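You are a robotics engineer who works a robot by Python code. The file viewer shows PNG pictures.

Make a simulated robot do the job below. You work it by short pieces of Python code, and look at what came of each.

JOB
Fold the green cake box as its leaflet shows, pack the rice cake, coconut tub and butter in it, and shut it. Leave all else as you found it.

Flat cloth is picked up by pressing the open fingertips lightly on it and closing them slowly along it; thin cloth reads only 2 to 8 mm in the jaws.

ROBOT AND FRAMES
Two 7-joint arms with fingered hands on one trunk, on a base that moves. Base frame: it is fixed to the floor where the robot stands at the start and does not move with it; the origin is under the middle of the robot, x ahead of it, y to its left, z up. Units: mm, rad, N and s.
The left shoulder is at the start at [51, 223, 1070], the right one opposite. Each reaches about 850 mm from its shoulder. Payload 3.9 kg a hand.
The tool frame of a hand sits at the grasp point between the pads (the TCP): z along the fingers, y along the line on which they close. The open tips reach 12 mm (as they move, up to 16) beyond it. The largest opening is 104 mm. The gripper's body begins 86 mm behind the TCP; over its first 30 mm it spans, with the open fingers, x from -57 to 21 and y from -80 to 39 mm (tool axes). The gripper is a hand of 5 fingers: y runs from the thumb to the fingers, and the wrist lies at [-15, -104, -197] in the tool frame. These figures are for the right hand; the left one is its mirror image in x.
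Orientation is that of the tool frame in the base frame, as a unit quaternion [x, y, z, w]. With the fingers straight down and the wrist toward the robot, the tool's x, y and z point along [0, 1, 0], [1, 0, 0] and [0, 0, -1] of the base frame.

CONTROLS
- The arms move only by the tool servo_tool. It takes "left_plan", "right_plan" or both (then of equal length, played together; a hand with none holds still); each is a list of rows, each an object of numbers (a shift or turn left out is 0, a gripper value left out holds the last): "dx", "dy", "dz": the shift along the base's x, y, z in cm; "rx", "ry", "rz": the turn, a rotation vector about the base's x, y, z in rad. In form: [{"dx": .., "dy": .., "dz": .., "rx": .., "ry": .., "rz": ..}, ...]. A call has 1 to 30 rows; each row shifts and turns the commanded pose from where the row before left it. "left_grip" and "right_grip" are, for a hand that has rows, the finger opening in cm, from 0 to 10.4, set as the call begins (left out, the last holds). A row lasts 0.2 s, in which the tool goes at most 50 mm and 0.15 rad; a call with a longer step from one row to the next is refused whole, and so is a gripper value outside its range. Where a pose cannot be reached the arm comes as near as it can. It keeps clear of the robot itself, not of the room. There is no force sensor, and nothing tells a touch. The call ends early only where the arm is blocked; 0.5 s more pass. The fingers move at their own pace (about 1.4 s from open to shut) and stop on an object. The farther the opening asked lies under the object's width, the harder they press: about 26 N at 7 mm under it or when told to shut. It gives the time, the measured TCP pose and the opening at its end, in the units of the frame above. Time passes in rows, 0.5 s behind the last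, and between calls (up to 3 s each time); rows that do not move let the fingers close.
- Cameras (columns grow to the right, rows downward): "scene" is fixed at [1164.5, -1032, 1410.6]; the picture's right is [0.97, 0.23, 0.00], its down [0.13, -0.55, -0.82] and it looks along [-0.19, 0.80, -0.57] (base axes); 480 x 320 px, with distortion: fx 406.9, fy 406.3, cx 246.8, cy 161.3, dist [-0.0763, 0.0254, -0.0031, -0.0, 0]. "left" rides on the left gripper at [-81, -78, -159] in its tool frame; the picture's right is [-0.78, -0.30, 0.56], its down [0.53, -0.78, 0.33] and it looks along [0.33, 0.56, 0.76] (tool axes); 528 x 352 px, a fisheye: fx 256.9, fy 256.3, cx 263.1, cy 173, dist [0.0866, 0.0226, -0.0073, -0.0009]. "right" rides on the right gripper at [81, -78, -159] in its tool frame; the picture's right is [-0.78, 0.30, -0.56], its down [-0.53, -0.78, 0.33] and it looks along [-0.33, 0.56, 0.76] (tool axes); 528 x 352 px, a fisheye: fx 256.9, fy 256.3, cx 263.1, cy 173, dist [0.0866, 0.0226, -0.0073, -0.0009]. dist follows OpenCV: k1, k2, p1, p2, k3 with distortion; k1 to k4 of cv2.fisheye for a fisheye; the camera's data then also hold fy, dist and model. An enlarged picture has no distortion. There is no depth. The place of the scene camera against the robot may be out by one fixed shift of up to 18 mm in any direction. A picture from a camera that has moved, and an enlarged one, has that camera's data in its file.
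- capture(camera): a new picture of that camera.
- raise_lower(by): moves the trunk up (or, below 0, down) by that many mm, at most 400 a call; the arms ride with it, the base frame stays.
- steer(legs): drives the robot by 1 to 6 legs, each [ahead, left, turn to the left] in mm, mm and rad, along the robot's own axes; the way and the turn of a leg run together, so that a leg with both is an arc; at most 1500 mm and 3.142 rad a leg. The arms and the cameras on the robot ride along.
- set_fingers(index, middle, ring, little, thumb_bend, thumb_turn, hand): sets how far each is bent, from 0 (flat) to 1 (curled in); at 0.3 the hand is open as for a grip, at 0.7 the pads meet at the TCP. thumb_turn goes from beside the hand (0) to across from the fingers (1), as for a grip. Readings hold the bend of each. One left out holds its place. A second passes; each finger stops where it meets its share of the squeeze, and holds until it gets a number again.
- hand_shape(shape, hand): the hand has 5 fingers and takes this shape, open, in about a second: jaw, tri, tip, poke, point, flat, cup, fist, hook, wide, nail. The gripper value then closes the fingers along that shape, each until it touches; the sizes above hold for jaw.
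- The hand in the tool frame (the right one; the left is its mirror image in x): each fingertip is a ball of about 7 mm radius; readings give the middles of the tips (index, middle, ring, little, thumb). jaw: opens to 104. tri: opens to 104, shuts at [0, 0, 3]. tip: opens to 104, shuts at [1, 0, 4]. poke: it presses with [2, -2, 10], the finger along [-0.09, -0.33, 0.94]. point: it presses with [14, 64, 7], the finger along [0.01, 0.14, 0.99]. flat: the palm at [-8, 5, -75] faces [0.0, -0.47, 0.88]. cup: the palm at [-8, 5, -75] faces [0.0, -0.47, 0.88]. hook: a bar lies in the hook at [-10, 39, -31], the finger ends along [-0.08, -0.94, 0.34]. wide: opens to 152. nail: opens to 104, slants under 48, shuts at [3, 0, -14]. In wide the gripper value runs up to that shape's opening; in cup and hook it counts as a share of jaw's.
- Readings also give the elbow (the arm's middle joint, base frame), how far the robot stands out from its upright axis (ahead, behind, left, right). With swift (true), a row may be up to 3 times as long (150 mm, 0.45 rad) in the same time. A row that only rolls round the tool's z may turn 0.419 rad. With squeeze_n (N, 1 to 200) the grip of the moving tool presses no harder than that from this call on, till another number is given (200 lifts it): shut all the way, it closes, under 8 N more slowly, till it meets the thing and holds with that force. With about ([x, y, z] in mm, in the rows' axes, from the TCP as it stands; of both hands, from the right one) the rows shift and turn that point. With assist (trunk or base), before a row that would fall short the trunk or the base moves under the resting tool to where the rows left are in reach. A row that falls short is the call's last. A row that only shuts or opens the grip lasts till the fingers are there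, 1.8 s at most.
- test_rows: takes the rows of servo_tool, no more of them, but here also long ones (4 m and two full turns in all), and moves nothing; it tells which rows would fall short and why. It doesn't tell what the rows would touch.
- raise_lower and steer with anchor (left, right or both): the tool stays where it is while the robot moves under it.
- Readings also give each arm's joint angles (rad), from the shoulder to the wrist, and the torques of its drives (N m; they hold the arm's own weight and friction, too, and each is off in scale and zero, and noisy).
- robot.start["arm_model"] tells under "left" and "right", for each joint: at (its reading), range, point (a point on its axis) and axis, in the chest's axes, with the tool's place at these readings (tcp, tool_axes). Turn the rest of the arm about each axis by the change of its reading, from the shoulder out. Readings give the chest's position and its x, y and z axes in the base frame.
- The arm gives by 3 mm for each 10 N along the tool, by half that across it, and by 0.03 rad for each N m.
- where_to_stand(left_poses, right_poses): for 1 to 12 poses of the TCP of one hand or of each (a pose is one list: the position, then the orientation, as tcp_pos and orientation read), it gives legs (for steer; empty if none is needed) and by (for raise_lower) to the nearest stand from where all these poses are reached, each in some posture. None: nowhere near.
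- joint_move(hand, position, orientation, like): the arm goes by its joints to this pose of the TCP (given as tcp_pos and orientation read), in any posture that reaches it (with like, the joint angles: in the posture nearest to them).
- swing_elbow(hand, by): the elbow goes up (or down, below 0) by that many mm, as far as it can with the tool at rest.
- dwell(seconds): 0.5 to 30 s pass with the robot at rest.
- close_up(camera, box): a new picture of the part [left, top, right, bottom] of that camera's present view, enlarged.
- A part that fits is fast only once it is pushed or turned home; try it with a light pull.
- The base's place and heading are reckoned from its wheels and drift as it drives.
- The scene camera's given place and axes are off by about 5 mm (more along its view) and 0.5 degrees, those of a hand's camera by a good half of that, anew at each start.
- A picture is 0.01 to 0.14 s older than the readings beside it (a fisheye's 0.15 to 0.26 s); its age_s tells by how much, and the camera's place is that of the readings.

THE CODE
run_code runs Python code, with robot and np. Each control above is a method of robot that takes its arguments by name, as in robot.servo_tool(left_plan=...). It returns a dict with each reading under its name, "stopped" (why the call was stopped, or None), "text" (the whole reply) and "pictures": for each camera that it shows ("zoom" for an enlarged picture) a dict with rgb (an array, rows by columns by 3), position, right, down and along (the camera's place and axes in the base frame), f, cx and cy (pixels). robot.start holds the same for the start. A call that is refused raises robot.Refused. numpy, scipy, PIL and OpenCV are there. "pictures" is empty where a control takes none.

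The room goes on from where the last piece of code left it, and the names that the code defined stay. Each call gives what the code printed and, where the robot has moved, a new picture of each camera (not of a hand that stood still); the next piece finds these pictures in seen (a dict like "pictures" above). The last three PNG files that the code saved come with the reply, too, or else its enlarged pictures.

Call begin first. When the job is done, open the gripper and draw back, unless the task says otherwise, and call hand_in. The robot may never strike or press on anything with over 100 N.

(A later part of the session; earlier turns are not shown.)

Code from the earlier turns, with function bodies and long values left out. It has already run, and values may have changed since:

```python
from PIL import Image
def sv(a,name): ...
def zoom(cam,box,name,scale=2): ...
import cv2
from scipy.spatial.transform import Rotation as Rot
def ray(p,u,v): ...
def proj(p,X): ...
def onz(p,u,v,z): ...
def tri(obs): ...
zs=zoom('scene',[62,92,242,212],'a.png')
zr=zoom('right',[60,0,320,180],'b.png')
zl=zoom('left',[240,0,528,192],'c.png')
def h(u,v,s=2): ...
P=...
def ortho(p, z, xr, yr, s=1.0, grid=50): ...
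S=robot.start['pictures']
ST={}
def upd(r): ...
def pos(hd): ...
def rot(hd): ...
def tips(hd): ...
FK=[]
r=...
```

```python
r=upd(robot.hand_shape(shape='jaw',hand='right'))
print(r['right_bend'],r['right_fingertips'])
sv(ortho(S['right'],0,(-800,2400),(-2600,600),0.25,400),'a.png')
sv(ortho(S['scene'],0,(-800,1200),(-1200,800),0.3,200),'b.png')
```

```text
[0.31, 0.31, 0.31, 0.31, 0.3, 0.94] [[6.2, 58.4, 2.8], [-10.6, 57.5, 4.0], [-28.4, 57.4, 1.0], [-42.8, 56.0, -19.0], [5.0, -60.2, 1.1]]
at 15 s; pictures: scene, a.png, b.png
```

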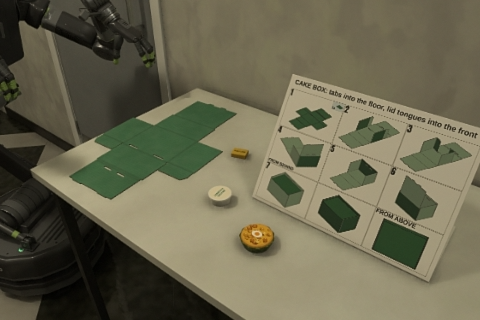

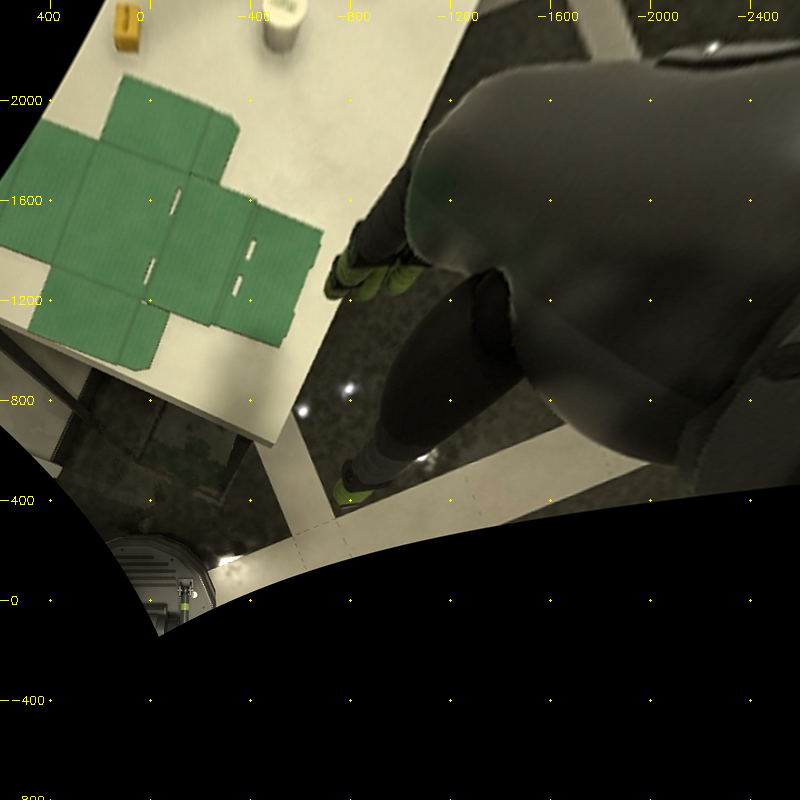

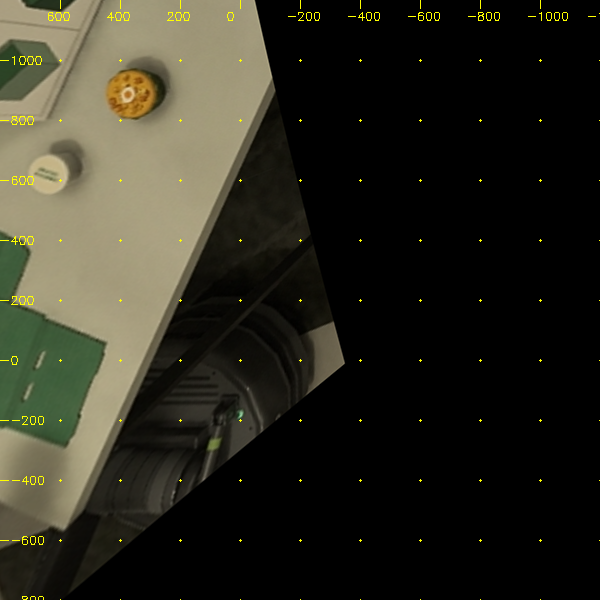

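```python
CMD={hd:[pos(hd),rot(hd)] for hd in('left','right')}
def sync(hd): CMD[hd]=[pos(hd),rot(hd)]
def Rz(a): return Rot.from_rotvec([0,0,a]).as_matrix()
def Ry(a): return Rot.from_rotvec([0,a,0]).as_matrix()
def Rx(a): return Rot.from_rotvec([a,0,0]).as_matrix()
def Rv(v): return Rot.from_rotvec(v).as_matrix()
rad=np.radians; deg=np.degrees
R0=np.array([[0,1,0],[1,0,0],[0,0,-1.]]).T
def mkrow(a,b):
    d=(b[0]-a[0])/10; w=Rot.from_matrix(b[1]@a[1].T).as_rotvec()
    return dict(dx=float(d[0]),dy=float(d[1]),dz=float(d[2]),rx=float(w[0]),ry=float(w[1]),rz=float(w[2]))
def interp(a,b,t):
    w=Rot.from_matrix(b[1]@a[1].T).as_rotvec()
    return [a[0]+(b[0]-a[0])*t, Rv(w*t)@a[1]]
def nrows(a,b,step,astep):
    return max(1,int(np.ceil(max(np.linalg.norm(b[0]-a[0])/step, Rot.from_matrix(b[1]@a[1].T).magnitude()/astep)-1e-6)))
def fix(hd,w,prev):
    p,R=w
    return [np.array(prev[0] if p is None else p,float), prev[1] if R is None else R]
def expand(W,step=25,astep=0.1):
    hs=list(W); n=len(W[hs[0]]); out={hd:[CMD[hd]] for hd in hs}
    for i in range(n):
        T={hd:fix(hd,W[hd][i],out[hd][-1]) for hd in hs}; A={hd:out[hd][-1] for hd in hs}
        k=max(nrows(A[hd],T[hd],step,astep) for hd in hs)
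        for hd in hs: out[hd]+= [interp(A[hd],T[hd],(j+1)/k) for j in range(k)]
    return out
LAST=[None]
def err(hd):
    return pos(hd)-CMD[hd][0], Rot.from_matrix(rot(hd)@CMD[hd][1].T).as_rotvec()
def run(W,step=25,astep=0.1,quiet=False,**kw):
    E=expand(W,step,astep); hs=list(W); n=len(E[hs[0]])-1; i=0
    while i<n:
        j=min(n,i+30)
        a={hd+'_plan':[mkrow(E[hd][k],E[hd][k+1]) for k in range(i,j)] for hd in hs}
        r=upd(robot.servo_tool(**a,**kw)); LAST[0]=r
        for hd in hs: CMD[hd]=E[hd][j]
        if r['stopped']:
            print(r['text'][:300])
            for hd in hs: print(hd,'was off by',err(hd)[0]); sync(hd)
            return False
        i=j
    if not quiet:
        for hd in hs:
            e,w=err(hd); print(hd,'at',pos(hd),'err',e,'deg',deg(w))
    return True
def go(hd,p=None,R=None,**kw): return run({hd:[(p,R)]},**kw)
def rel(hd,d,**kw): return go(hd,CMD[hd][0]+np.array(d,float),None,**kw)
def test(W,step=50,astep=0.15):
    hs=list(W); a={}
    for hd in hs:
        L=[CMD[hd]]
        for w in W[hd]: L.append(fix(hd,w,L[-1]))
        a[hd+'_plan']=[mkrow(L[k],L[k+1]) for k in range(len(L)-1)]
    r=robot.test_rows(**a); return r
print(test({'right':[([380,-330,1050],Rz(-0.5)@Ry(-0.3)@R0)]}))
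go('right',[380,-330,1050],Rz(-0.5)@Ry(-0.3)@R0)
print(LAST[0]['text'])
```

```text
{'stopped': None, 'text': 'every row is in reach\nright fingertips at the last pose, as now bent (base frame): [[433.0, -352.0, 1063.0], [425.0, -367.0, 1063.0], [417.0, -382.0, 1065.0], [402.0, -391.0, 1084.0], [334.0, -299.0, 1029.0]]', 'every row is in reach': '', 'right fingertips at the last pose, as now bent (base frame)': [[433.0, -352.0, 1063.0], [425.0, -367.0, 1063.0], [417.0, -382.0, 1065.0], [402.0, -391.0, 1084.0], [334.0, -299.0, 1029.0]], 'pictures': {}}
right at [ 382.2 -330.9 1048.6] err [ 2.2 -0.9 -1.4] deg [ 0.3 -0.   0.1]
clock: 17.0
left_tcp_pos: [522.2, 115.2, 921.2]
left_orientation: [0.707, 0.708, 0.0, -0.002]
left_finger_gap: 104.0
left_shape: jaw
left_bend: [0.3, 0.3, 0.3, 0.3, 0.3, 0.97]
left_fingertips: [[-5.5, 58.2, 3.2], [10.9, 59.2, 3.8], [27.9, 59.7, -0.6], [43.1, 57.1, -19.0], [-0.2, -58.5, 1.4]]
left_joint angles: [1.1, 0.328, -0.607, 1.976, 0.49, -2.012, 0.761]
left_joint torques: [18.84, -0.73, 4.35, 3.54, -0.37, 0.53, 0.06]
left_elbow: [315.3, 319.7, 903.5]
right_tcp_pos: [382.2, -330.9, 1048.6]
right_orientation: [0.85, 0.505, 0.078, 0.126]
right_finger_gap: 97.5
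right_shape: jaw
right_bend: [0.31, 0.3, 0.3, 0.32, 0.33, 0.97]
right_fingertips: [[5.9, 57.3, 2.7], [-11.5, 59.5, 4.4], [-27.7, 59.5, 0.4], [-42.1, 55.6, -17.7], [0.5, -59.6, 2.2]]
right_joint angles: [0.298, 2.126, 0.323, 2.513, 1.314, -1.344, 1.632]
right_joint torques: [3.87, 8.9, 3.94, -3.95, -1.12, -0.09, -0.15]
right_elbow: [43.5, -497.0, 1248.7]
right joints allow a turn about the tool's z of: [1.571, -4.363]
trunk travel left (down, up): [-192.0, 199.0]
robot x, y, heading: [1.3, -1.5, 0.001]
stands out: [598.0, 418.0, 389.0, 577.0]
chest position: [11.8, -1.2, 1075.1]
chest axes: [[0.9898, 0.0002, -0.1428], [0.0, 1.0, 0.0011], [0.1428, -0.0011, 0.9898]]
at 17 s; pictures: scene, right
```

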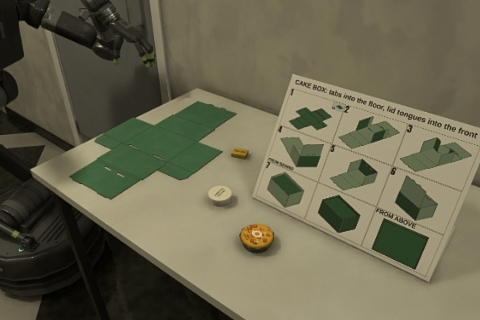

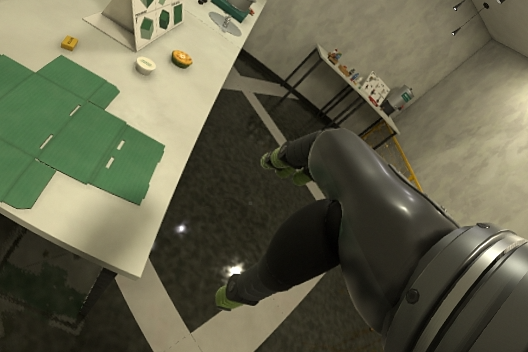

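```python
go('left',[470,150,1000],R0)
go('right',[400,-280,1010],R0)
r=upd(robot.steer(legs=[[0,0,-1.0]]))
sync('left');sync('right')
print(r['text'])
```

```text
STOPPED: stopped in row 5 (left hand): the arm was blocked; the commanded pose is now the measured one
clock: 20.5
left_tcp_pos: [479.1, 143.7, 985.0]
left_orientation: [0.707, 0.708, 0.0, -0.002]
left_finger_gap: 104.0
left_shape: jaw
left_bend: [0.3, 0.3, 0.3, 0.3, 0.3, 0.97]
left_fingertips: [[-5.5, 58.2, 3.2], [10.9, 59.2, 3.8], [27.9, 59.7, -0.6], [43.1, 57.1, -19.0], [-0.2, -58.5, 1.4]]
left_jo
left was off by [  9.1  -6.3 -15. ]
right at [ 402.1 -280.5 1009.4] err [ 2.1 -0.5 -0.6] deg [0.  0.3 0. ]
STOPPED: stopped in leg 1: the robot was blocked (the scanner: something stands in an arm's way); the commanded pose is now the measured one
clock: 24.5
left_tcp_pos: [485.1, 123.1, 985.6]
left_orientation: [0.722, 0.692, 0.0, -0.001]
left_finger_gap: 104.0
left_shape: jaw
left_bend: [0.3, 0.3, 0.3, 0.3, 0.3, 0.97]
left_fingertips: [[-5.5, 58.2, 3.2], [10.9, 59.2, 3.8], [27.9, 59.7, -0.6], [43.1, 57.1, -19.0], [-0.2, -58.5, 1.4]]
left_joint angles: [1.391, 0.578, -0.77, 2.101, 0.922, -2.018, 1.04]
left_joint torques: [17.87, -0.2, 5.28, 0.02, -0.44, 0.33, 0.09]
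left_elbow: [338.1, 377.0, 993.5]
right_tcp_pos: [389.1, -297.5, 1008.8]
right_orientation: [0.722, 0.692, 0.0, -0.001]
right_finger_gap: 97.5
right_shape: jaw
right_bend: [0.31, 0.3, 0.3, 0.32, 0.33, 0.97]
right_fingertips: [[5.9, 57.3, 2.7], [-11.5, 59.5, 4.4], [-27.7, 59.5, 0.4], [-42.1, 55.6, -17.7], [0.5, -59.6, 2.2]]
right_joint angles: [0.073, 2.079, 0.4, 2.316, 1.613, -1.044, 1.012]
right_joint torques: [6.45, 8.95, 4.82, -3.35, -0.77, 0.37, -0.11]
right_elbow: [56.8, -509.2, 1235.9]
trunk travel left (down, up): [-193.0, 199.0]
robot x, y, heading: [-0.4, -1.0, -0.042]
stands out: [555.0, 418.0, 467.0, 586.0]
chest position: [10.9, -1.8, 1075.9]
chest axes: [[0.989, -0.0419, -0.142], [0.0425, 0.9991, 0.0007], [0.1418, -0.0068, 0.9899]]
stopped in leg 1: the robot was blocked (the scanner: something stands in an arm's way); the commanded pose is now the measured one
at 25 s; pictures: scene, right, left
```

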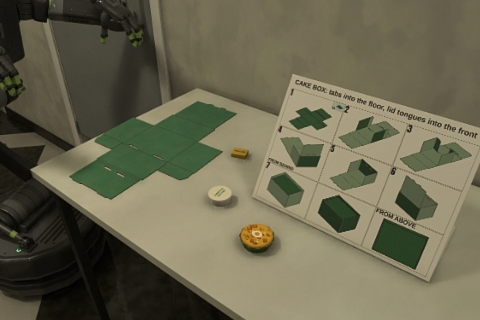

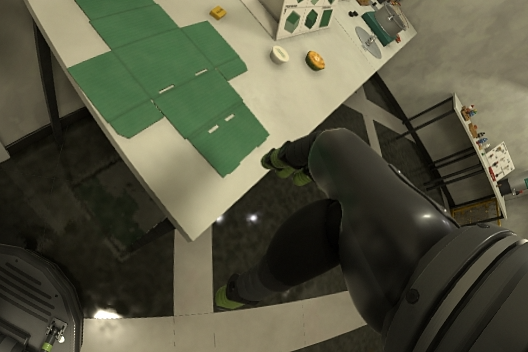

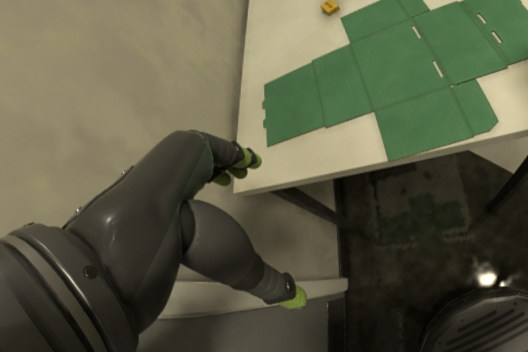

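```python
r=upd(robot.steer(legs=[[-80,-250,0]]))
sync('left');sync('right')
for k in ['robot x, y, heading','left_elbow','left_joint angles','left_joint torques','left_tcp_pos','stands out']: print(k,ST[k])
```

```text
robot x, y, heading [-86.9, -240.3, -0.045]
left_elbow [252.4, 134.8, 995.3]
left_joint angles [1.391, 0.578, -0.77, 2.101, 0.92, -2.018, 1.042]
left_joint torques [18.45, -0.32, 5.37, 0.27, -0.48, 0.35, 0.08]
left_tcp_pos [397.6, -120.9, 985.0]
stands out [555.0, 418.0, 466.0, 587.0]
at 29 s; pictures: scene, right, left
```

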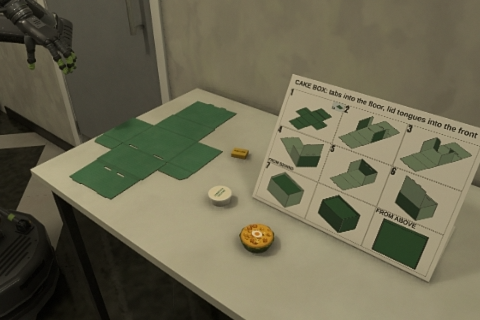

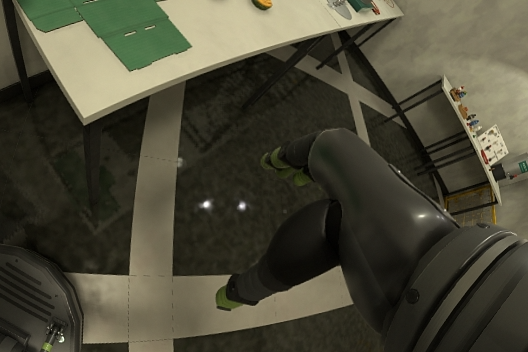

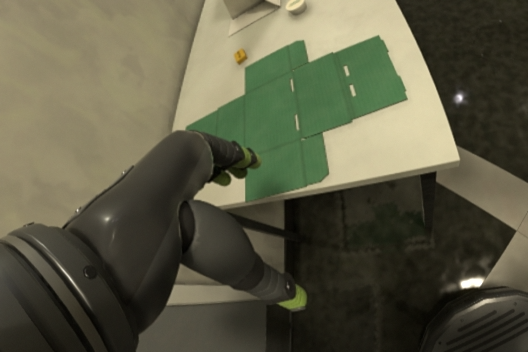

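```python
r=upd(robot.steer(legs=[[0,0,-1.0]]))
sync('left');sync('right')
for k in ['robot x, y, heading']: print(k,ST[k])
```

```text
robot x, y, heading [-88.2, -243.1, -1.019]
at 34 s; pictures: scene, right, left
```

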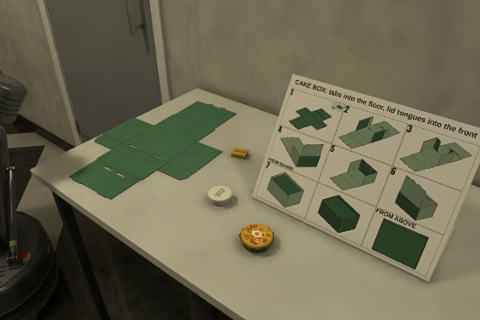

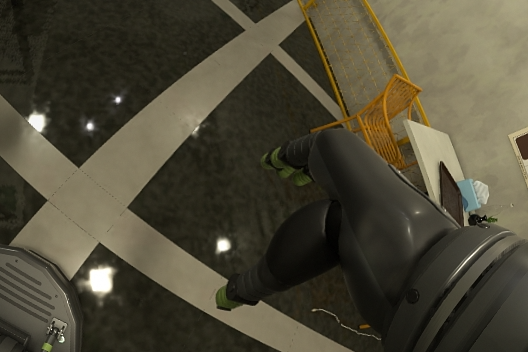

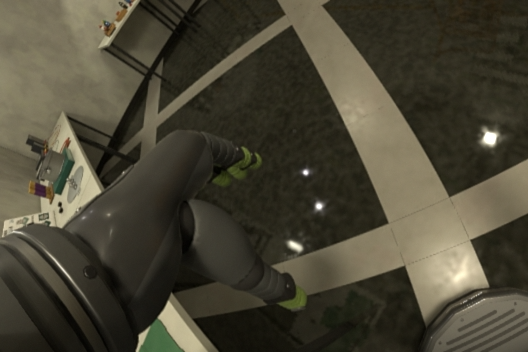

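```python
p=seen['right']
for n,q in dict(chair=(313,131),chair2=(340,118),cable=(314,312),cable2=(360,335),fence=(300,5),fence2=(345,110)).items(): print(n,onz(p,*q,0))
```

```text
chair [   12.1 -2268.8     0. ]
chair2 [    6.5 -2742.9     0. ]
cable [ -937.8 -1405.4     0. ]
cable2 [-1373.2 -1623.      0. ]
fence [ 1444.3 -3456.4     0. ]
fence2 [   53.5 -2911.2     0. ]
at 34 s; pictures: none, as the robot has not moved
```

```python
def drive_to(x,y,hd):
    X,Y,H=ST['robot x, y, heading']; d=np.array([x-X,y-Y]); c,s=np.cos(H),np.sin(H)
    legs=[]
    if np.linalg.norm(d)>2: legs.append([float(c*d[0]+s*d[1]),float(-s*d[0]+c*d[1]),0])
    if abs(hd-H)>0.005: legs.append([0,0,float(hd-H)])
    r=upd(robot.steer(legs=legs)); sync('left');sync('right'); print(ST['robot x, y, heading']); return r
drive_to(370,-900,rad(66))
print(ST['stands out'],ST['chest position'])
```

```text
[369.1, -903.6, 1.106]
[555.0, 418.0, 467.0, 585.0] [375.4, -894.3, 1075.6]
at 46 s; pictures: scene, right, left
```

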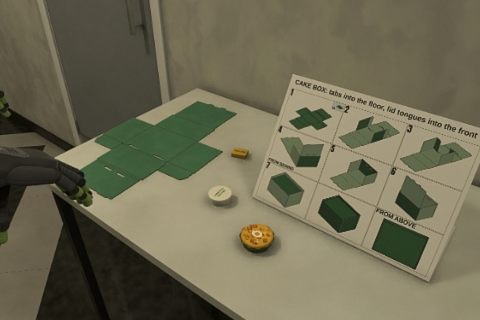

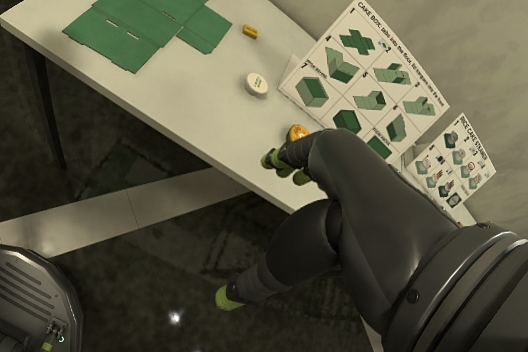

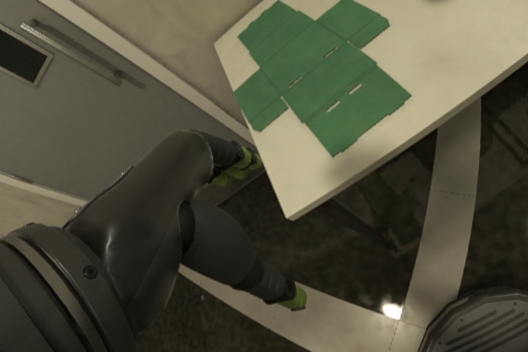

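```python
pl,pr=seen['left'],seen['right']
sv(np.hstack([ortho(pl,781,(300,1000),(-650,300),0.7,50),ortho(pr,781,(300,1000),(-650,300),0.7,50)]),'a.png')
for q in [(286,216),(470,88),(214,42)]: print(onz(pl,*q,781))
for q in [(3,4),(290,210)]: print(onz(pr,*q,781))
```

```text
[ 434.1 -303.9  781. ]
[ 751.7 -448.9  781. ]
[719.  281.5 781. ]
[ 429.3 -277.1  781. ]
[1031.6 -601.6  781. ]
at 46 s; pictures: a.png
```

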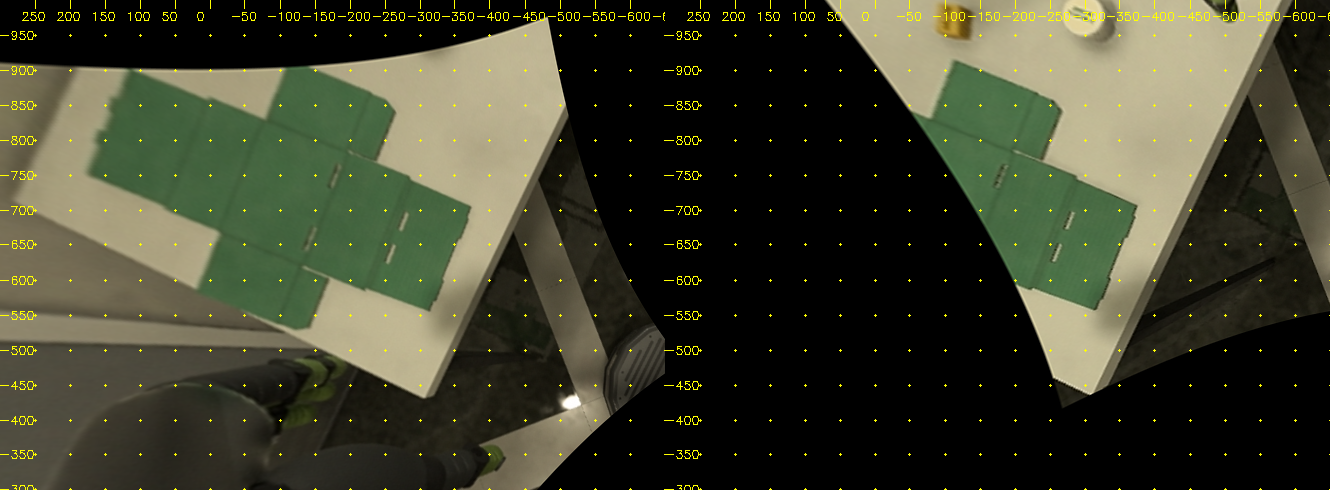

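```python
WO=np.array([434.,-304.,0]); WA=rad(64.7); WR=Rz(WA)
def toW(p): return WR.T@(np.array(p,float)-WO)
def toB(p): return WR@np.array(p,float)+WO
def pos(hd): return toW(ST[hd+'_tcp_pos'])
def rot(hd): return WR.T@Rot.from_quat(ST[hd+'_orientation']).as_matrix()
def mkrow(a,b):
    d=WR@(b[0]-a[0])/10; w=WR@Rot.from_matrix(b[1]@a[1].T).as_rotvec()
    return dict(dx=float(d[0]),dy=float(d[1]),dz=float(d[2]),rx=float(w[0]),ry=float(w[1]),rz=float(w[2]))
def cw(p):
    q=dict(p); q['position']=toW(p['position'])
    for k in('right','down','along'): q[k]=WR.T@np.array(p[k],float)
    return q
def zoom(cam,box,name=None,scale=1):
    z=robot.close_up(camera=cam, box=[int(b) for b in box])['pictures']['zoom']
    if name:
        im=Image.fromarray(z['rgb'])
        if scale!=1: im=im.resize((int(im.width*scale),int(im.height*scale)),Image.LANCZOS)
        im.save(name)
    z=cw(z); z['cam']=cam
    if cam!='scene': z['hp']=pos(cam); z['hR']=rot(cam)
    return z
def cap(cam):
    r=robot.capture(camera=cam); z=cw(r['pictures'][cam]); z['cam']=cam
    if cam!='scene': z['hp']=pos(cam); z['hR']=rot(cam)
    return z
t=toB([-385,-200,0]); drive_to(t[0],t[1],WA)
upd(robot.raise_lower(by=100)); sync('left'); sync('right')
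def info():
    X,Y,H=ST['robot x, y, heading']
    print('robot',toW([X,Y,0]),round(deg(H-WA),1),'chest',toW(ST['chest position']),ST['trunk travel left (down, up)'])
    for hd in('left','right'): print(hd,pos(hd),'elbow',toW(ST[hd+'_elbow']),'q',ST[hd+'_joint angles'],ST[hd+'_shape'],ST[hd+'_bend'])
info(); print(ST['chest axes'])
```

```text
[446.3, -744.3, 1.137]
robot [-392.9 -199.2    0. ] 0.4 chest [-408.  -202.6 1177.1] [-293.0, 99.0]
left [  88.4  -56.7 1083.6] elbow [ -89.1  169.6 1076.8] q [1.223, 0.508, -0.7, 2.002, 0.806, -2.009, 0.915] jaw [0.3, 0.3, 0.3, 0.3, 0.3, 0.97]
right [  12.  -479.4 1109.4] elbow [-318.6 -687.6 1369.9] q [-0.11, 2.196, 0.365, 2.229, 1.632, -0.908, 0.995] jaw [0.31, 0.3, 0.3, 0.32, 0.33, 0.97]
[[0.4246, 0.9045, -0.0388], [-0.9052, 0.425, 0.0008], [0.0172, 0.0348, 0.9992]]
at 52 s; pictures: scene, right, left
```

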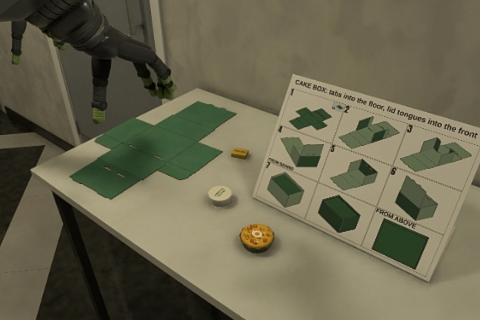

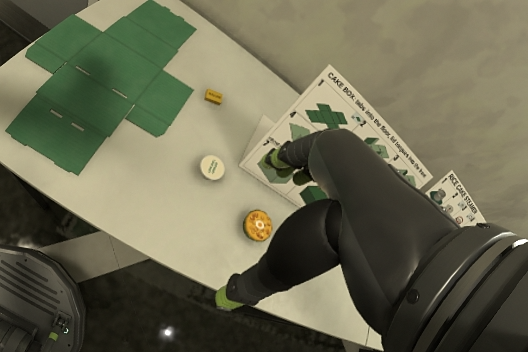

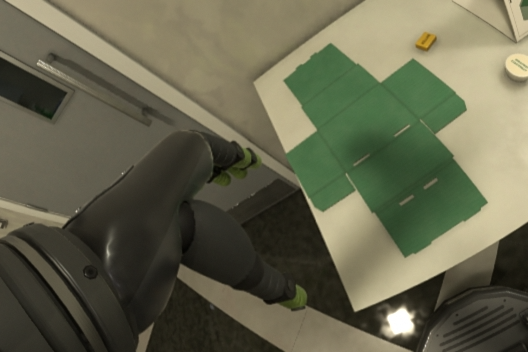

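```python
go('right',[60,-400,930],Rz(rad(25))@R0)
upd(robot.hand_shape(shape='nail',hand='right'))
def grip(hd,mm,n=1,**kw):
    r=upd(robot.servo_tool(**{hd+'_plan':[{'dx':0}]*n,hd+'_grip':mm/10},**kw)); LAST[0]=r; return r
for g in [60,48,40,30,20,10,0,30]:
    grip('right',g); print(g,ST['right_finger_gap'],ST['right_bend'],ST['right_fingertips'])
SC=cap('scene')
u,v=proj(SC,pos('right')); print(u,v)
zoom('scene',[u-55,v-60,u+50,v+10],'a.png',2)
zoom('right',[200,110,380,310],'b.png',1.5);
```

```text
right at [  59.9 -400.3  930.7] err [-0.1 -0.3  0.7] deg [ 0.3 -0.4 -0.2]
60 59.9 [0.51, 0.93, 0.95, 0.96, 0.38, 1.0] [[0.4, 35.6, -5.3], [-9.7, -3.5, -47.9], [-24.2, -8.2, -56.1], [-35.7, -8.4, -62.1], [0.1, -38.0, -5.4]]
48 48.7 [0.6, 0.93, 0.95, 0.96, 0.39, 1.0] [[1.5, 31.3, -13.8], [-9.7, -3.5, -47.9], [-25.0, -7.0, -56.5], [-35.7, -8.4, -62.1], [1.8, -32.6, -14.4]]
40 40.5 [0.66, 0.93, 0.95, 0.97, 0.43, 1.0] [[1.2, 26.8, -13.9], [-9.7, -3.5, -47.9], [-24.3, -6.9, -54.9], [-35.7, -8.4, -62.1], [0.9, -27.2, -15.4]]
30 28.4 [0.71, 0.93, 0.95, 0.96, 0.5, 1.0] [[1.5, 20.7, -13.6], [-9.7, -3.5, -47.9], [-24.6, -6.8, -55.5], [-35.7, -8.4, -62.1], [2.1, -22.2, -15.2]]
20 18.5 [0.73, 0.93, 0.95, 0.96, 0.5, 1.0] [[3.8, 14.9, -14.1], [-9.7, -3.5, -47.9], [-24.6, -6.8, -55.5], [-35.7, -8.4, -62.1], [3.5, -16.5, -15.1]]
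10 9.1 [0.74, 0.93, 0.95, 0.96, 0.5, 1.0] [[3.4, 12.1, -13.6], [-9.7, -3.5, -47.9], [-24.6, -6.8, -55.5], [-35.7, -8.4, -62.1], [3.2, -12.9, -15.6]]
0 0.0 [0.77, 0.95, 0.96, 0.97, 0.51, 1.0] [[4.7, 2.8, -13.8], [-9.2, -3.7, -50.3], [-24.7, -6.9, -56.7], [-36.1, -8.3, -62.5], [2.8, -6.5, -15.1]]
30 29.1 [0.7, 0.93, 0.95, 0.96, 0.5, 1.0] [[2.2, 22.4, -13.2], [-8.6, -4.0, -47.4], [-25.0, -7.1, -56.1], [-35.7, -8.1, -62.3], [1.6, -23.7, -15.0]]
151.0726971674877 168.7229510025809
at 67 s; pictures: scene, right, a.png, b.png
```

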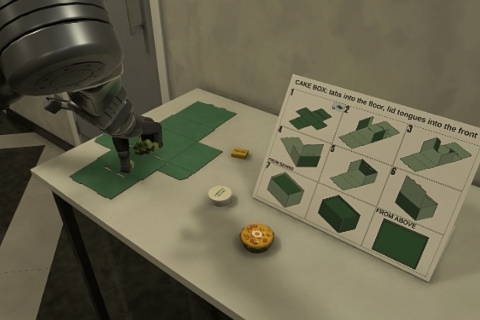

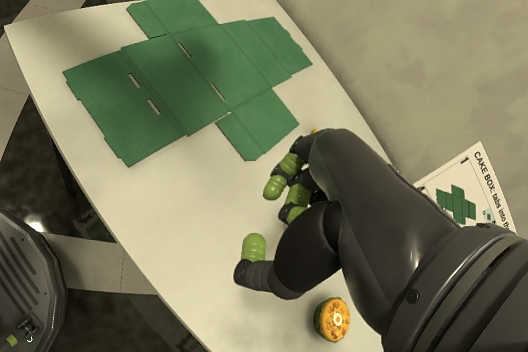

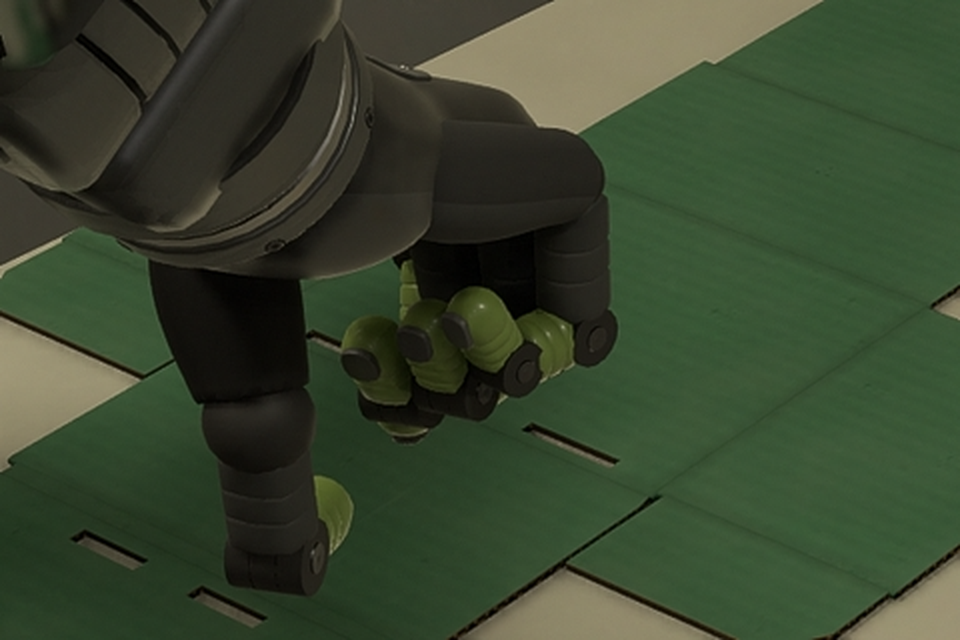

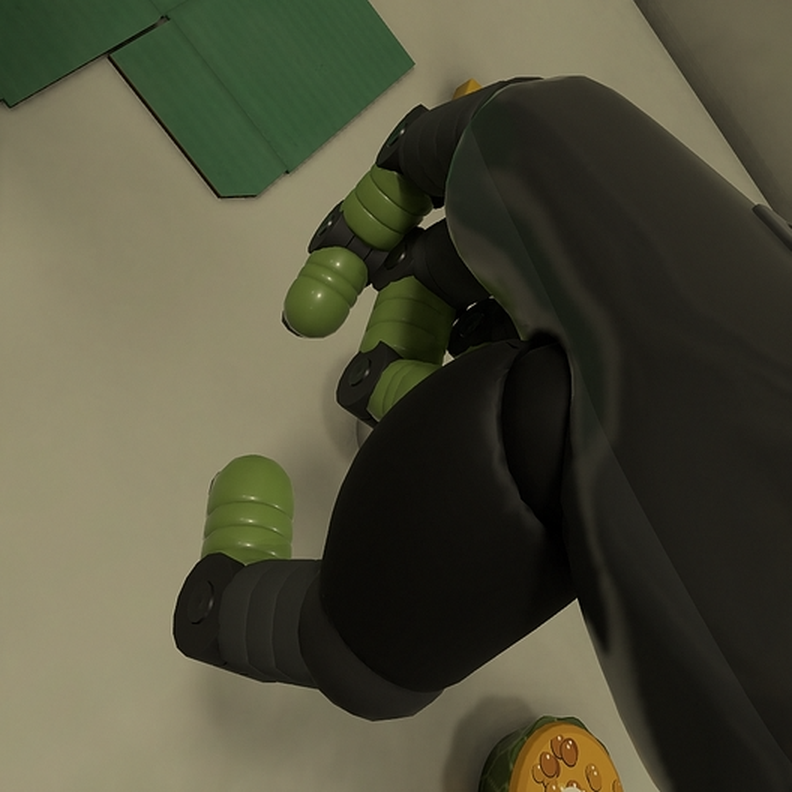

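```python
go('right',[-60,-520,1060],Rz(rad(15))@R0)
SC=cap('scene')
tgt=np.array([100,-250,930.])
d=tgt-SC['position']; d/=np.linalg.norm(d)
y=np.cross(d,[0,0,1]); y/=np.linalg.norm(y)
Rl=np.array([d,y,np.cross(d,y)]).T
print(np.round(Rl*100))
print(test({'left':[(tgt,Rl)]})['text'])
go('left',tgt,Rl)
ims=[]
def shot(hd,w=52):
    u,v=proj(SC,pos(hd)+rot(hd)@np.array([0,15,-35.]))
    z=zoom('scene',[u-w,v-w*2/3,u+w,v+w*2/3]); return z
upd(robot.hand_shape(shape='nail',hand='left')); grip('left',44); grip('left',44,3)
print(ST['left_bend'],ST['left_fingertips']); z1=shot('left',42); t1=tips('left')
upd(robot.hand_shape(shape='point',hand='left')); upd(robot.dwell(seconds=1))
print(ST['left_bend'],ST['left_fingertips']); z2=shot('left'); t2=tips('left')
upd(robot.hand_shape(shape='poke',hand='left')); upd(robot.dwell(seconds=1))
print(ST['left_bend'],ST['left_fingertips']); z3=shot('left'); t3=tips('left')
upd(robot.set_fingers(index=0,hand='left')); upd(robot.dwell(seconds=1))
print(ST['left_bend'],ST['left_fingertips']); z4=shot('left'); t4=tips('left')
im=np.vstack([np.hstack([z1['rgb'],z2['rgb']]),np.hstack([z3['rgb'],z4['rgb']])]); sv(im,'a.png')
for z,t in((z1,t1),(z2,t2),(z3,t3),(z4,t4)): print(proj(z,t[[0,4]]).tolist(), z['f']/np.linalg.norm(tgt-SC['position']))
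```

```text
right at [ -61.3 -521.3 1059.9] err [-1.3 -1.3 -0.1] deg [ 0.2 -0.3  0.1]
[[ 46.  85. -26.]
 [ 74. -53. -42.]
 [-49.   0. -87.]]
every row is in reach
left fingertips at the last pose, as now bent (base frame): [[754.0, -295.0, 933.0], [747.0, -282.0, 924.0], [738.0, -268.0, 919.0], [724.0, -251.0, 928.0], [652.0, -354.0, 931.0]]
left at [  99.6 -250.1  934. ] err [-0.4 -0.1  4. ] deg [ 0.4 -0.3  0.3]
[0.62, 0.93, 0.95, 0.96, 0.4, 1.0] [[-0.9, 28.9, -14.7], [9.3, -4.3, -47.3], [25.3, -6.7, -55.1], [35.4, -8.1, -61.3], [-1.3, -29.8, -15.5]]
[0.29, 1.0, 1.0, 1.0, 1.0, 0.87] [[-13.8, 62.7, -0.2], [10.1, -7.0, -56.6], [24.7, -9.2, -63.3], [37.0, -10.2, -64.6], [-18.1, 30.8, -25.6]]
[0.71, 0.93, 0.95, 0.96, 1.0, 1.0] [[-2.2, 0.2, 2.2], [9.3, -4.4, -47.1], [25.0, -7.4, -54.7], [36.7, -9.1, -61.1], [-5.5, -2.9, -40.6]]
[0.26, 0.93, 0.95, 0.96, 1.0, 1.0] [[-8.6, 63.7, 1.4], [9.3, -4.4, -47.1], [25.0, -7.4, -54.7], [36.7, -9.1, -61.1], [-5.5, -2.9, -40.6]]
[[290.6039466419967, 208.37693526724507], [141.9141535411485, 231.63843322431867]] 2.330106416728145
[[356.0376328257658, 213.23668255894594], [282.17075031488616, 174.1609124027014]] 1.8825495469863491
[[230.53689208284493, 239.8848283648963], [206.51155874340986, 156.56781285938834]] 1.8825495469863491
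[[357.91037102050836, 216.05446925766017], [206.51155874340986, 156.56781285938834]] 1.8825495469863491
at 84 s; pictures: scene, right, left, a.png
```

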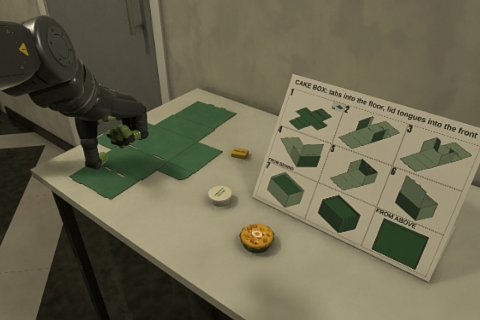

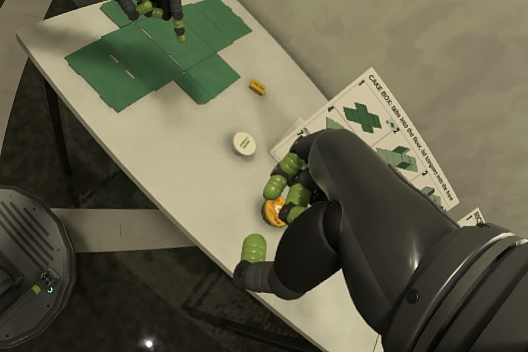

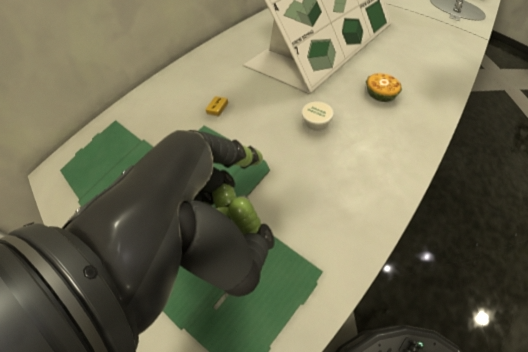

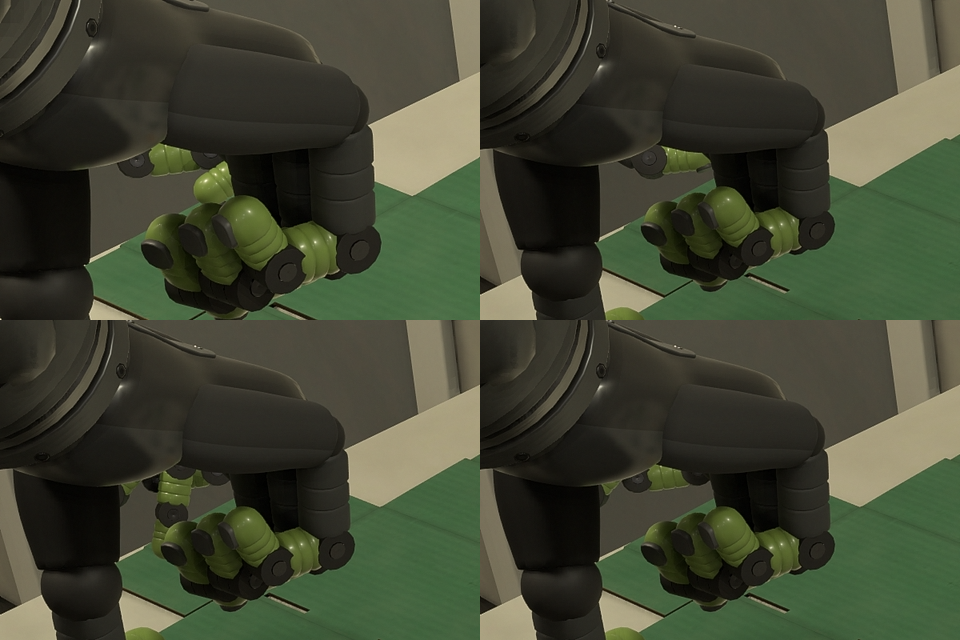

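```python
go('right',[-130,-470,890],Rz(rad(15))@R0)
upd(robot.swing_elbow(hand='right',by=-150)); info()
def wait(s): return upd(robot.dwell(seconds=s))
wait(2)
print(ST['left_bend'],ST['left_fingertips']); z4=shot('left',60); t4=tips('left')
upd(robot.hand_shape(shape='poke',hand='left')); wait(2)
print(ST['left_bend'],ST['left_fingertips']); z3=shot('left'); t3=tips('left')
upd(robot.hand_shape(shape='point',hand='left')); wait(2)
print(ST['left_bend'],ST['left_fingertips']); z2=shot('left'); t2=tips('left')
upd(robot.hand_shape(shape='nail',hand='left')); wait(2); grip('left',44); grip('left',44,3)
print(ST['left_bend'],ST['left_fingertips']); z1=shot('left',42); t1=tips('left')
im=np.vstack([np.hstack([z1['rgb'],z2['rgb']]),np.hstack([z3['rgb'],z4['rgb']])]); sv(im,'a.png')
for z,t in((z1,t1),(z2,t2),(z3,t3),(z4,t4)): print(proj(z,t[[0,4]]).round().tolist(), z['f']/np.linalg.norm(tgt-SC['position']))
```

```text
right at [ -77.7 -508.8 1018.1] err [ 52.3 -38.8 128.1] deg [ 0.2 -0.3  0.1]
robot [-392.9 -199.2    0. ] 0.4 chest [-408.1 -203.6 1178. ] [-293.0, 99.0]
left [  99.4 -249.9  933.7] elbow [-113.8  111.7  985.3] q [0.918, 0.319, -0.834, 1.637, 1.044, -1.206, 0.539] fingers [0.0, 0.93, 0.95, 0.96, 1.0, 1.0]
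right [ -77.5 -509.  1018.1] elbow [-407.2 -751.6 1196.1] q [1.307, 1.745, -1.117, 2.512, 1.377, -1.066, 0.604] nail [0.7, 0.93, 0.95, 0.96, 0.5, 1.0]
[0.0, 0.93, 0.95, 0.96, 1.0, 1.0] [[-11.6, 95.9, -25.4], [9.3, -4.4, -47.1], [25.0, -7.4, -54.7], [36.7, -9.1, -61.1], [-5.5, -2.9, -40.6]]
[0.71, 0.93, 0.95, 0.96, 1.0, 1.0] [[-1.9, -0.2, 3.6], [9.3, -4.4, -47.1], [25.0, -7.4, -54.7], [36.7, -9.1, -61.1], [-5.5, -2.9, -40.6]]
[0.29, 1.0, 1.0, 1.0, 0.99, 0.87] [[-13.8, 62.5, -0.3], [10.0, -7.1, -56.8], [24.5, -8.8, -62.3], [36.8, -8.7, -66.8], [-17.5, 31.1, -27.1]]
[0.62, 0.93, 0.95, 0.96, 0.4, 1.0] [[-1.6, 29.4, -13.8], [8.7, -3.9, -47.2], [25.4, -6.9, -54.4], [37.1, -8.0, -62.4], [-0.3, -29.9, -15.7]]
[[292.0, 211.0], [141.0, 232.0]] 2.330106416728145
[[355.0, 214.0], [282.0, 172.0]] 1.8825495469863491
[[230.0, 243.0], [206.0, 157.0]] 1.8825495469863491
[[388.0, 157.0], [211.0, 160.0]] 1.6299974009161446
at 101 s; pictures: scene, right, left, a.png
```

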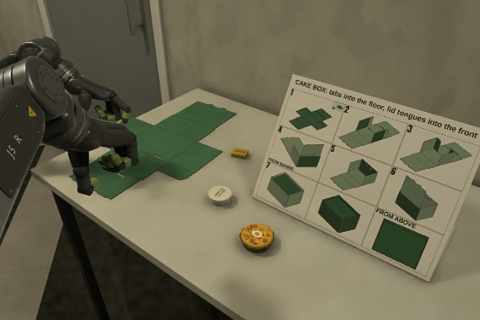

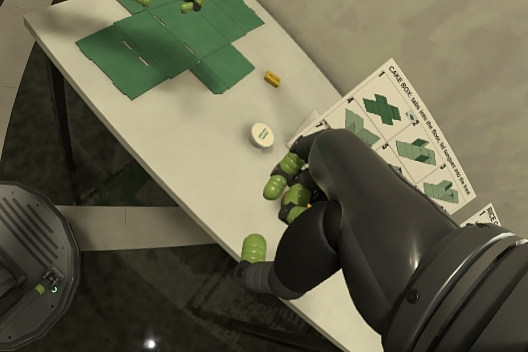

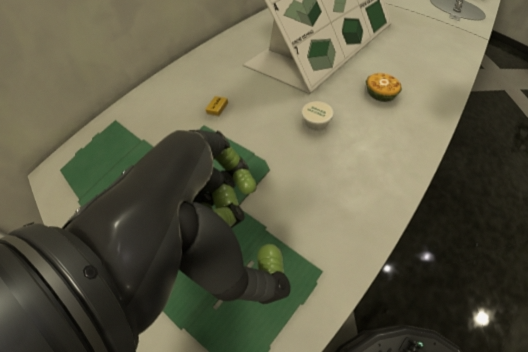

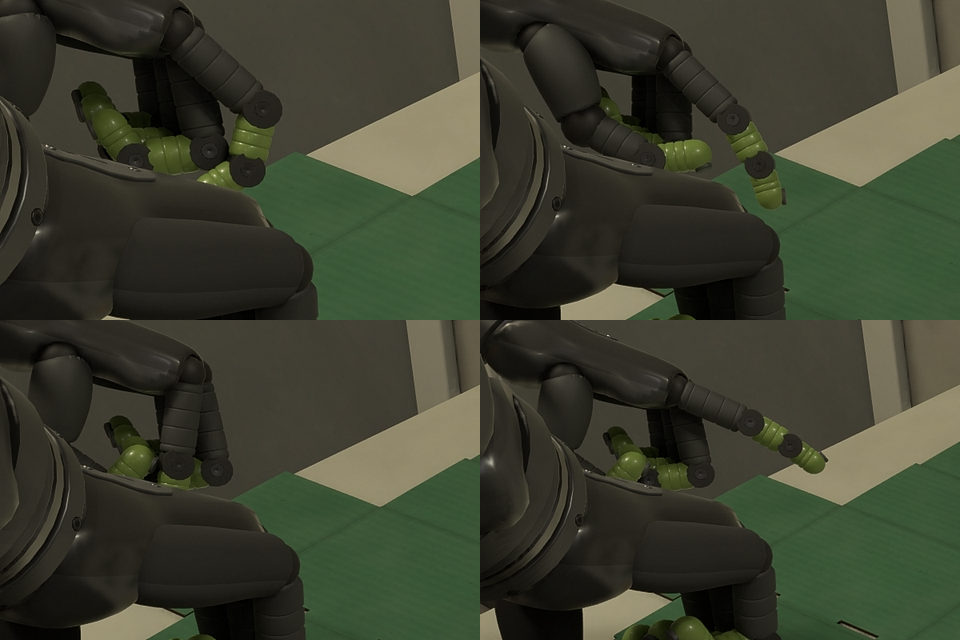

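```python
AM=robot.start['arm_model']
def chest():
    return toW(ST['chest position']), WR.T@np.array(ST['chest axes']).T
def fk(hd,q,full=False):
    m=AM[hd]; R=np.eye(3); t=np.zeros(3); pts=[]; axs=[]
    for i in range(7):
        a=np.array(m['axis'][i]); a=a/np.linalg.norm(a); p=np.array(m['point'][i])
        pts.append(R@p+t); axs.append(R@a)
        Ri=Rv(a*(q[i]-m['at'][i])); ti=p-Ri@p
        t=R@ti+t; R=R@Ri
    P=R@np.array(m['tcp'])+t; Q=R@np.array(m['tool_axes']).T
    c,C=chest()
    if full: return c+C@P,C@Q,[c+C@x for x in pts],[C@a for a in axs]
    return c+C@P,C@Q
for hd in('left','right'):
    P,Q=fk(hd,ST[hd+'_joint angles']); print(P-pos(hd),deg(Rot.from_matrix(Q@rot(hd).T).magnitude()))
def ik(hd,p,R,q0=None,it=60,center=0.15):
    q=np.array(ST[hd+'_joint angles'] if q0 is None else q0,float); rg=np.array(AM[hd]['range']); mid=rg.mean(1); hw=(rg[:,1]-rg[:,0])/2
    for k in range(it):
        P,Q,pts,axs=fk(hd,q,True)
        e=np.r_[(np.array(p)-P)/300,Rot.from_matrix(R@Q.T).as_rotvec()]
        J=np.array([np.r_[np.cross(a,P-x)/300,a] for a,x in zip(axs,pts)]).T
        Ji=J.T@np.linalg.inv(J@J.T+1e-3*np.eye(6))
        g=-((q-mid)/hw)**5*center*(3 if k<it-10 else 0)
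        dq=Ji@e+(np.eye(7)-Ji@J)@g
        dq*=min(1,0.3/max(np.abs(dq).max(),1e-9))
        q=np.clip(q+dq,rg[:,0],rg[:,1])
    P,Q,pts,axs=fk(hd,q,True)
    e=np.linalg.norm(np.array(p)-P)+300*Rot.from_matrix(R@Q.T).magnitude()
    return q,e,np.minimum(q-rg[:,0],rg[:,1]-q).min(),pts[3]
def chk(hd,p,R,q0=None):
    q,e,m,el=ik(hd,p,R,q0); print(hd,np.array(p,float),'e %.1f margin %.2f'%(e,m),'q',np.round(q,2).tolist(),'elbow',el); return q
def run(W,step=25,astep=0.1,quiet=False,**kw):
    E=expand(W,step,astep); hs=list(W); n=len(E[hs[0]])-1; i=0
    while i<n:
        j=min(n,i+30)
        a={hd+'_plan':[mkrow(E[hd][k],E[hd][k+1]) for k in range(i,j)] for hd in hs}
        r=upd(robot.servo_tool(**a,**kw)); LAST[0]=r
        for hd in hs: CMD[hd]=E[hd][j]
        extra=[l for l in r['text'].split('\n') if ':' not in l or 'short' in l or 'commanded' in l]
        if r['stopped'] or extra:
            print('NOTE',extra)
            if r['stopped'] or any('short' in l or 'commanded' in l for l in extra):
                for hd in hs: print(hd,'was off by',err(hd)[0],'now',pos(hd)); sync(hd)
                return False
        i=j
    if not quiet:
        for hd in hs:
            e,w=err(hd); print(hd,'at',pos(hd),'err',e,'deg',deg(w))
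    return True
sync('right')
print(test({'right':[([-130,-470,890],None)]})['text'])
chk('right',[80,-560,1250],Ry(-0.7)@R0)
chk('right',[-200,-600,700],Ry(0.3)@R0)
chk('right',[100,-620,900],Rz(-0.2)@Ry(-0.7)@R0)
```

```text
[-0.1 -0.6  0.6] 0.18442297865996093
[ 0.2 -0.7  0.7] 0.16849582995252976
right hand would fall short: row 1 (row 1: joint 4 at its end (1 is at the shoulder); short by 141.0 mm and 0.0 rad; no clear posture reaches the last pose from here; it does with the base 0.0 mm ahead and 100.0 to the left; it does with the tool turned by [-0.157, 0.209, 0.0] rad about the base axes; with assist the robot looks for a place from which the rows are in reach)
right fingertips at the last pose, as now bent (base frame): [[805.0, -600.0, 902.0], [811.0, -628.0, 936.0], [827.0, -634.0, 945.0], [837.0, -637.0, 951.0], [797.0, -644.0, 904.0]]
right [  80. -560. 1250.] e 0.0 margin 0.32 q [1.47, 1.49, -0.83, 2.19, 1.01, -1.05, 0.81] elbow [-324.1 -750.4 1184.6]
right [-200. -600.  700.] e 0.0 margin 0.40 q [0.17, 1.58, -1.25, 2.12, 0.21, -0.55, 1.39] elbow [-359.6 -753.1 1161.8]
right [ 100. -620.  900.] e 0.0 margin 0.48 q [0.49, 1.42, -1.05, 2.03, -0.51, -0.84, 1.97] elbow [-329.  -746.2 1120.4]
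at 101 s; pictures: scene
```

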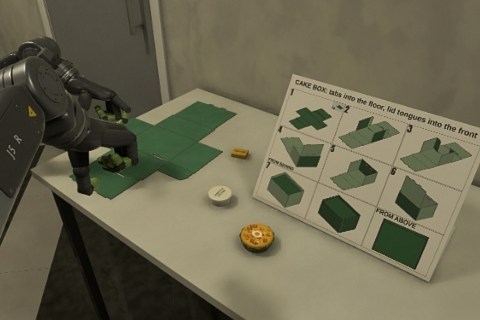

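```python
go('right',[80,-560,1290],Ry(-0.7)@R0)
u,v=proj(SC,pos('left')+rot('left')@np.array([0,0,-25.]))
z1=zoom('scene',[u-42,v-28,u+42,v+28],'a.png',2.5)
print(proj(z1,tips('left')[[0,4]])*2.5, z1['f']/np.linalg.norm(tgt-SC['position'])*2.5, ST['left_fingertips'])
print(LAST[0]['text'][-600:])
```

```text
right at [  81.1 -560.5 1287.4] err [ 1.1 -0.5 -2.6] deg [-0.1 -0.1 -0.1]
[[803.2 443.1]
 [426.9 494.7]] 5.819367687474694 [[-1.6, 29.4, -13.8], [8.7, -3.9, -47.2], [25.4, -6.9, -54.4], [37.1, -8.0, -62.4], [-0.3, -29.9, -15.7]]
2.4, -13.2], [-8.6, -4.0, -47.4], [-25.0, -7.1, -56.1], [-35.7, -8.1, -62.3], [1.6, -23.7, -15.0]]
right_joint angles: [1.525, 1.396, -0.747, 2.119, 1.075, -1.175, 0.726]
right_joint torques: [7.88, 1.6, 5.35, -1.24, -0.94, 0.74, -0.07]
right_elbow: [981.2, -892.8, 1187.1]
right joints allow a turn about the tool's z of: [2.269, -3.491]
trunk travel left (down, up): [-293.0, 99.0]
robot x, y, heading: [446.2, -744.4, 1.135]
stands out: [562.0, 370.0, 386.0, 617.0]
chest position: [442.6, -759.9, 1181.5]
chest axes: [[0.4247, 0.9047, -0.0353], [-0.9052, 0.425, 0.0016], [0.0164, 0.0312, 0.9994]]
at 104 s; pictures: scene, right, a.png
```

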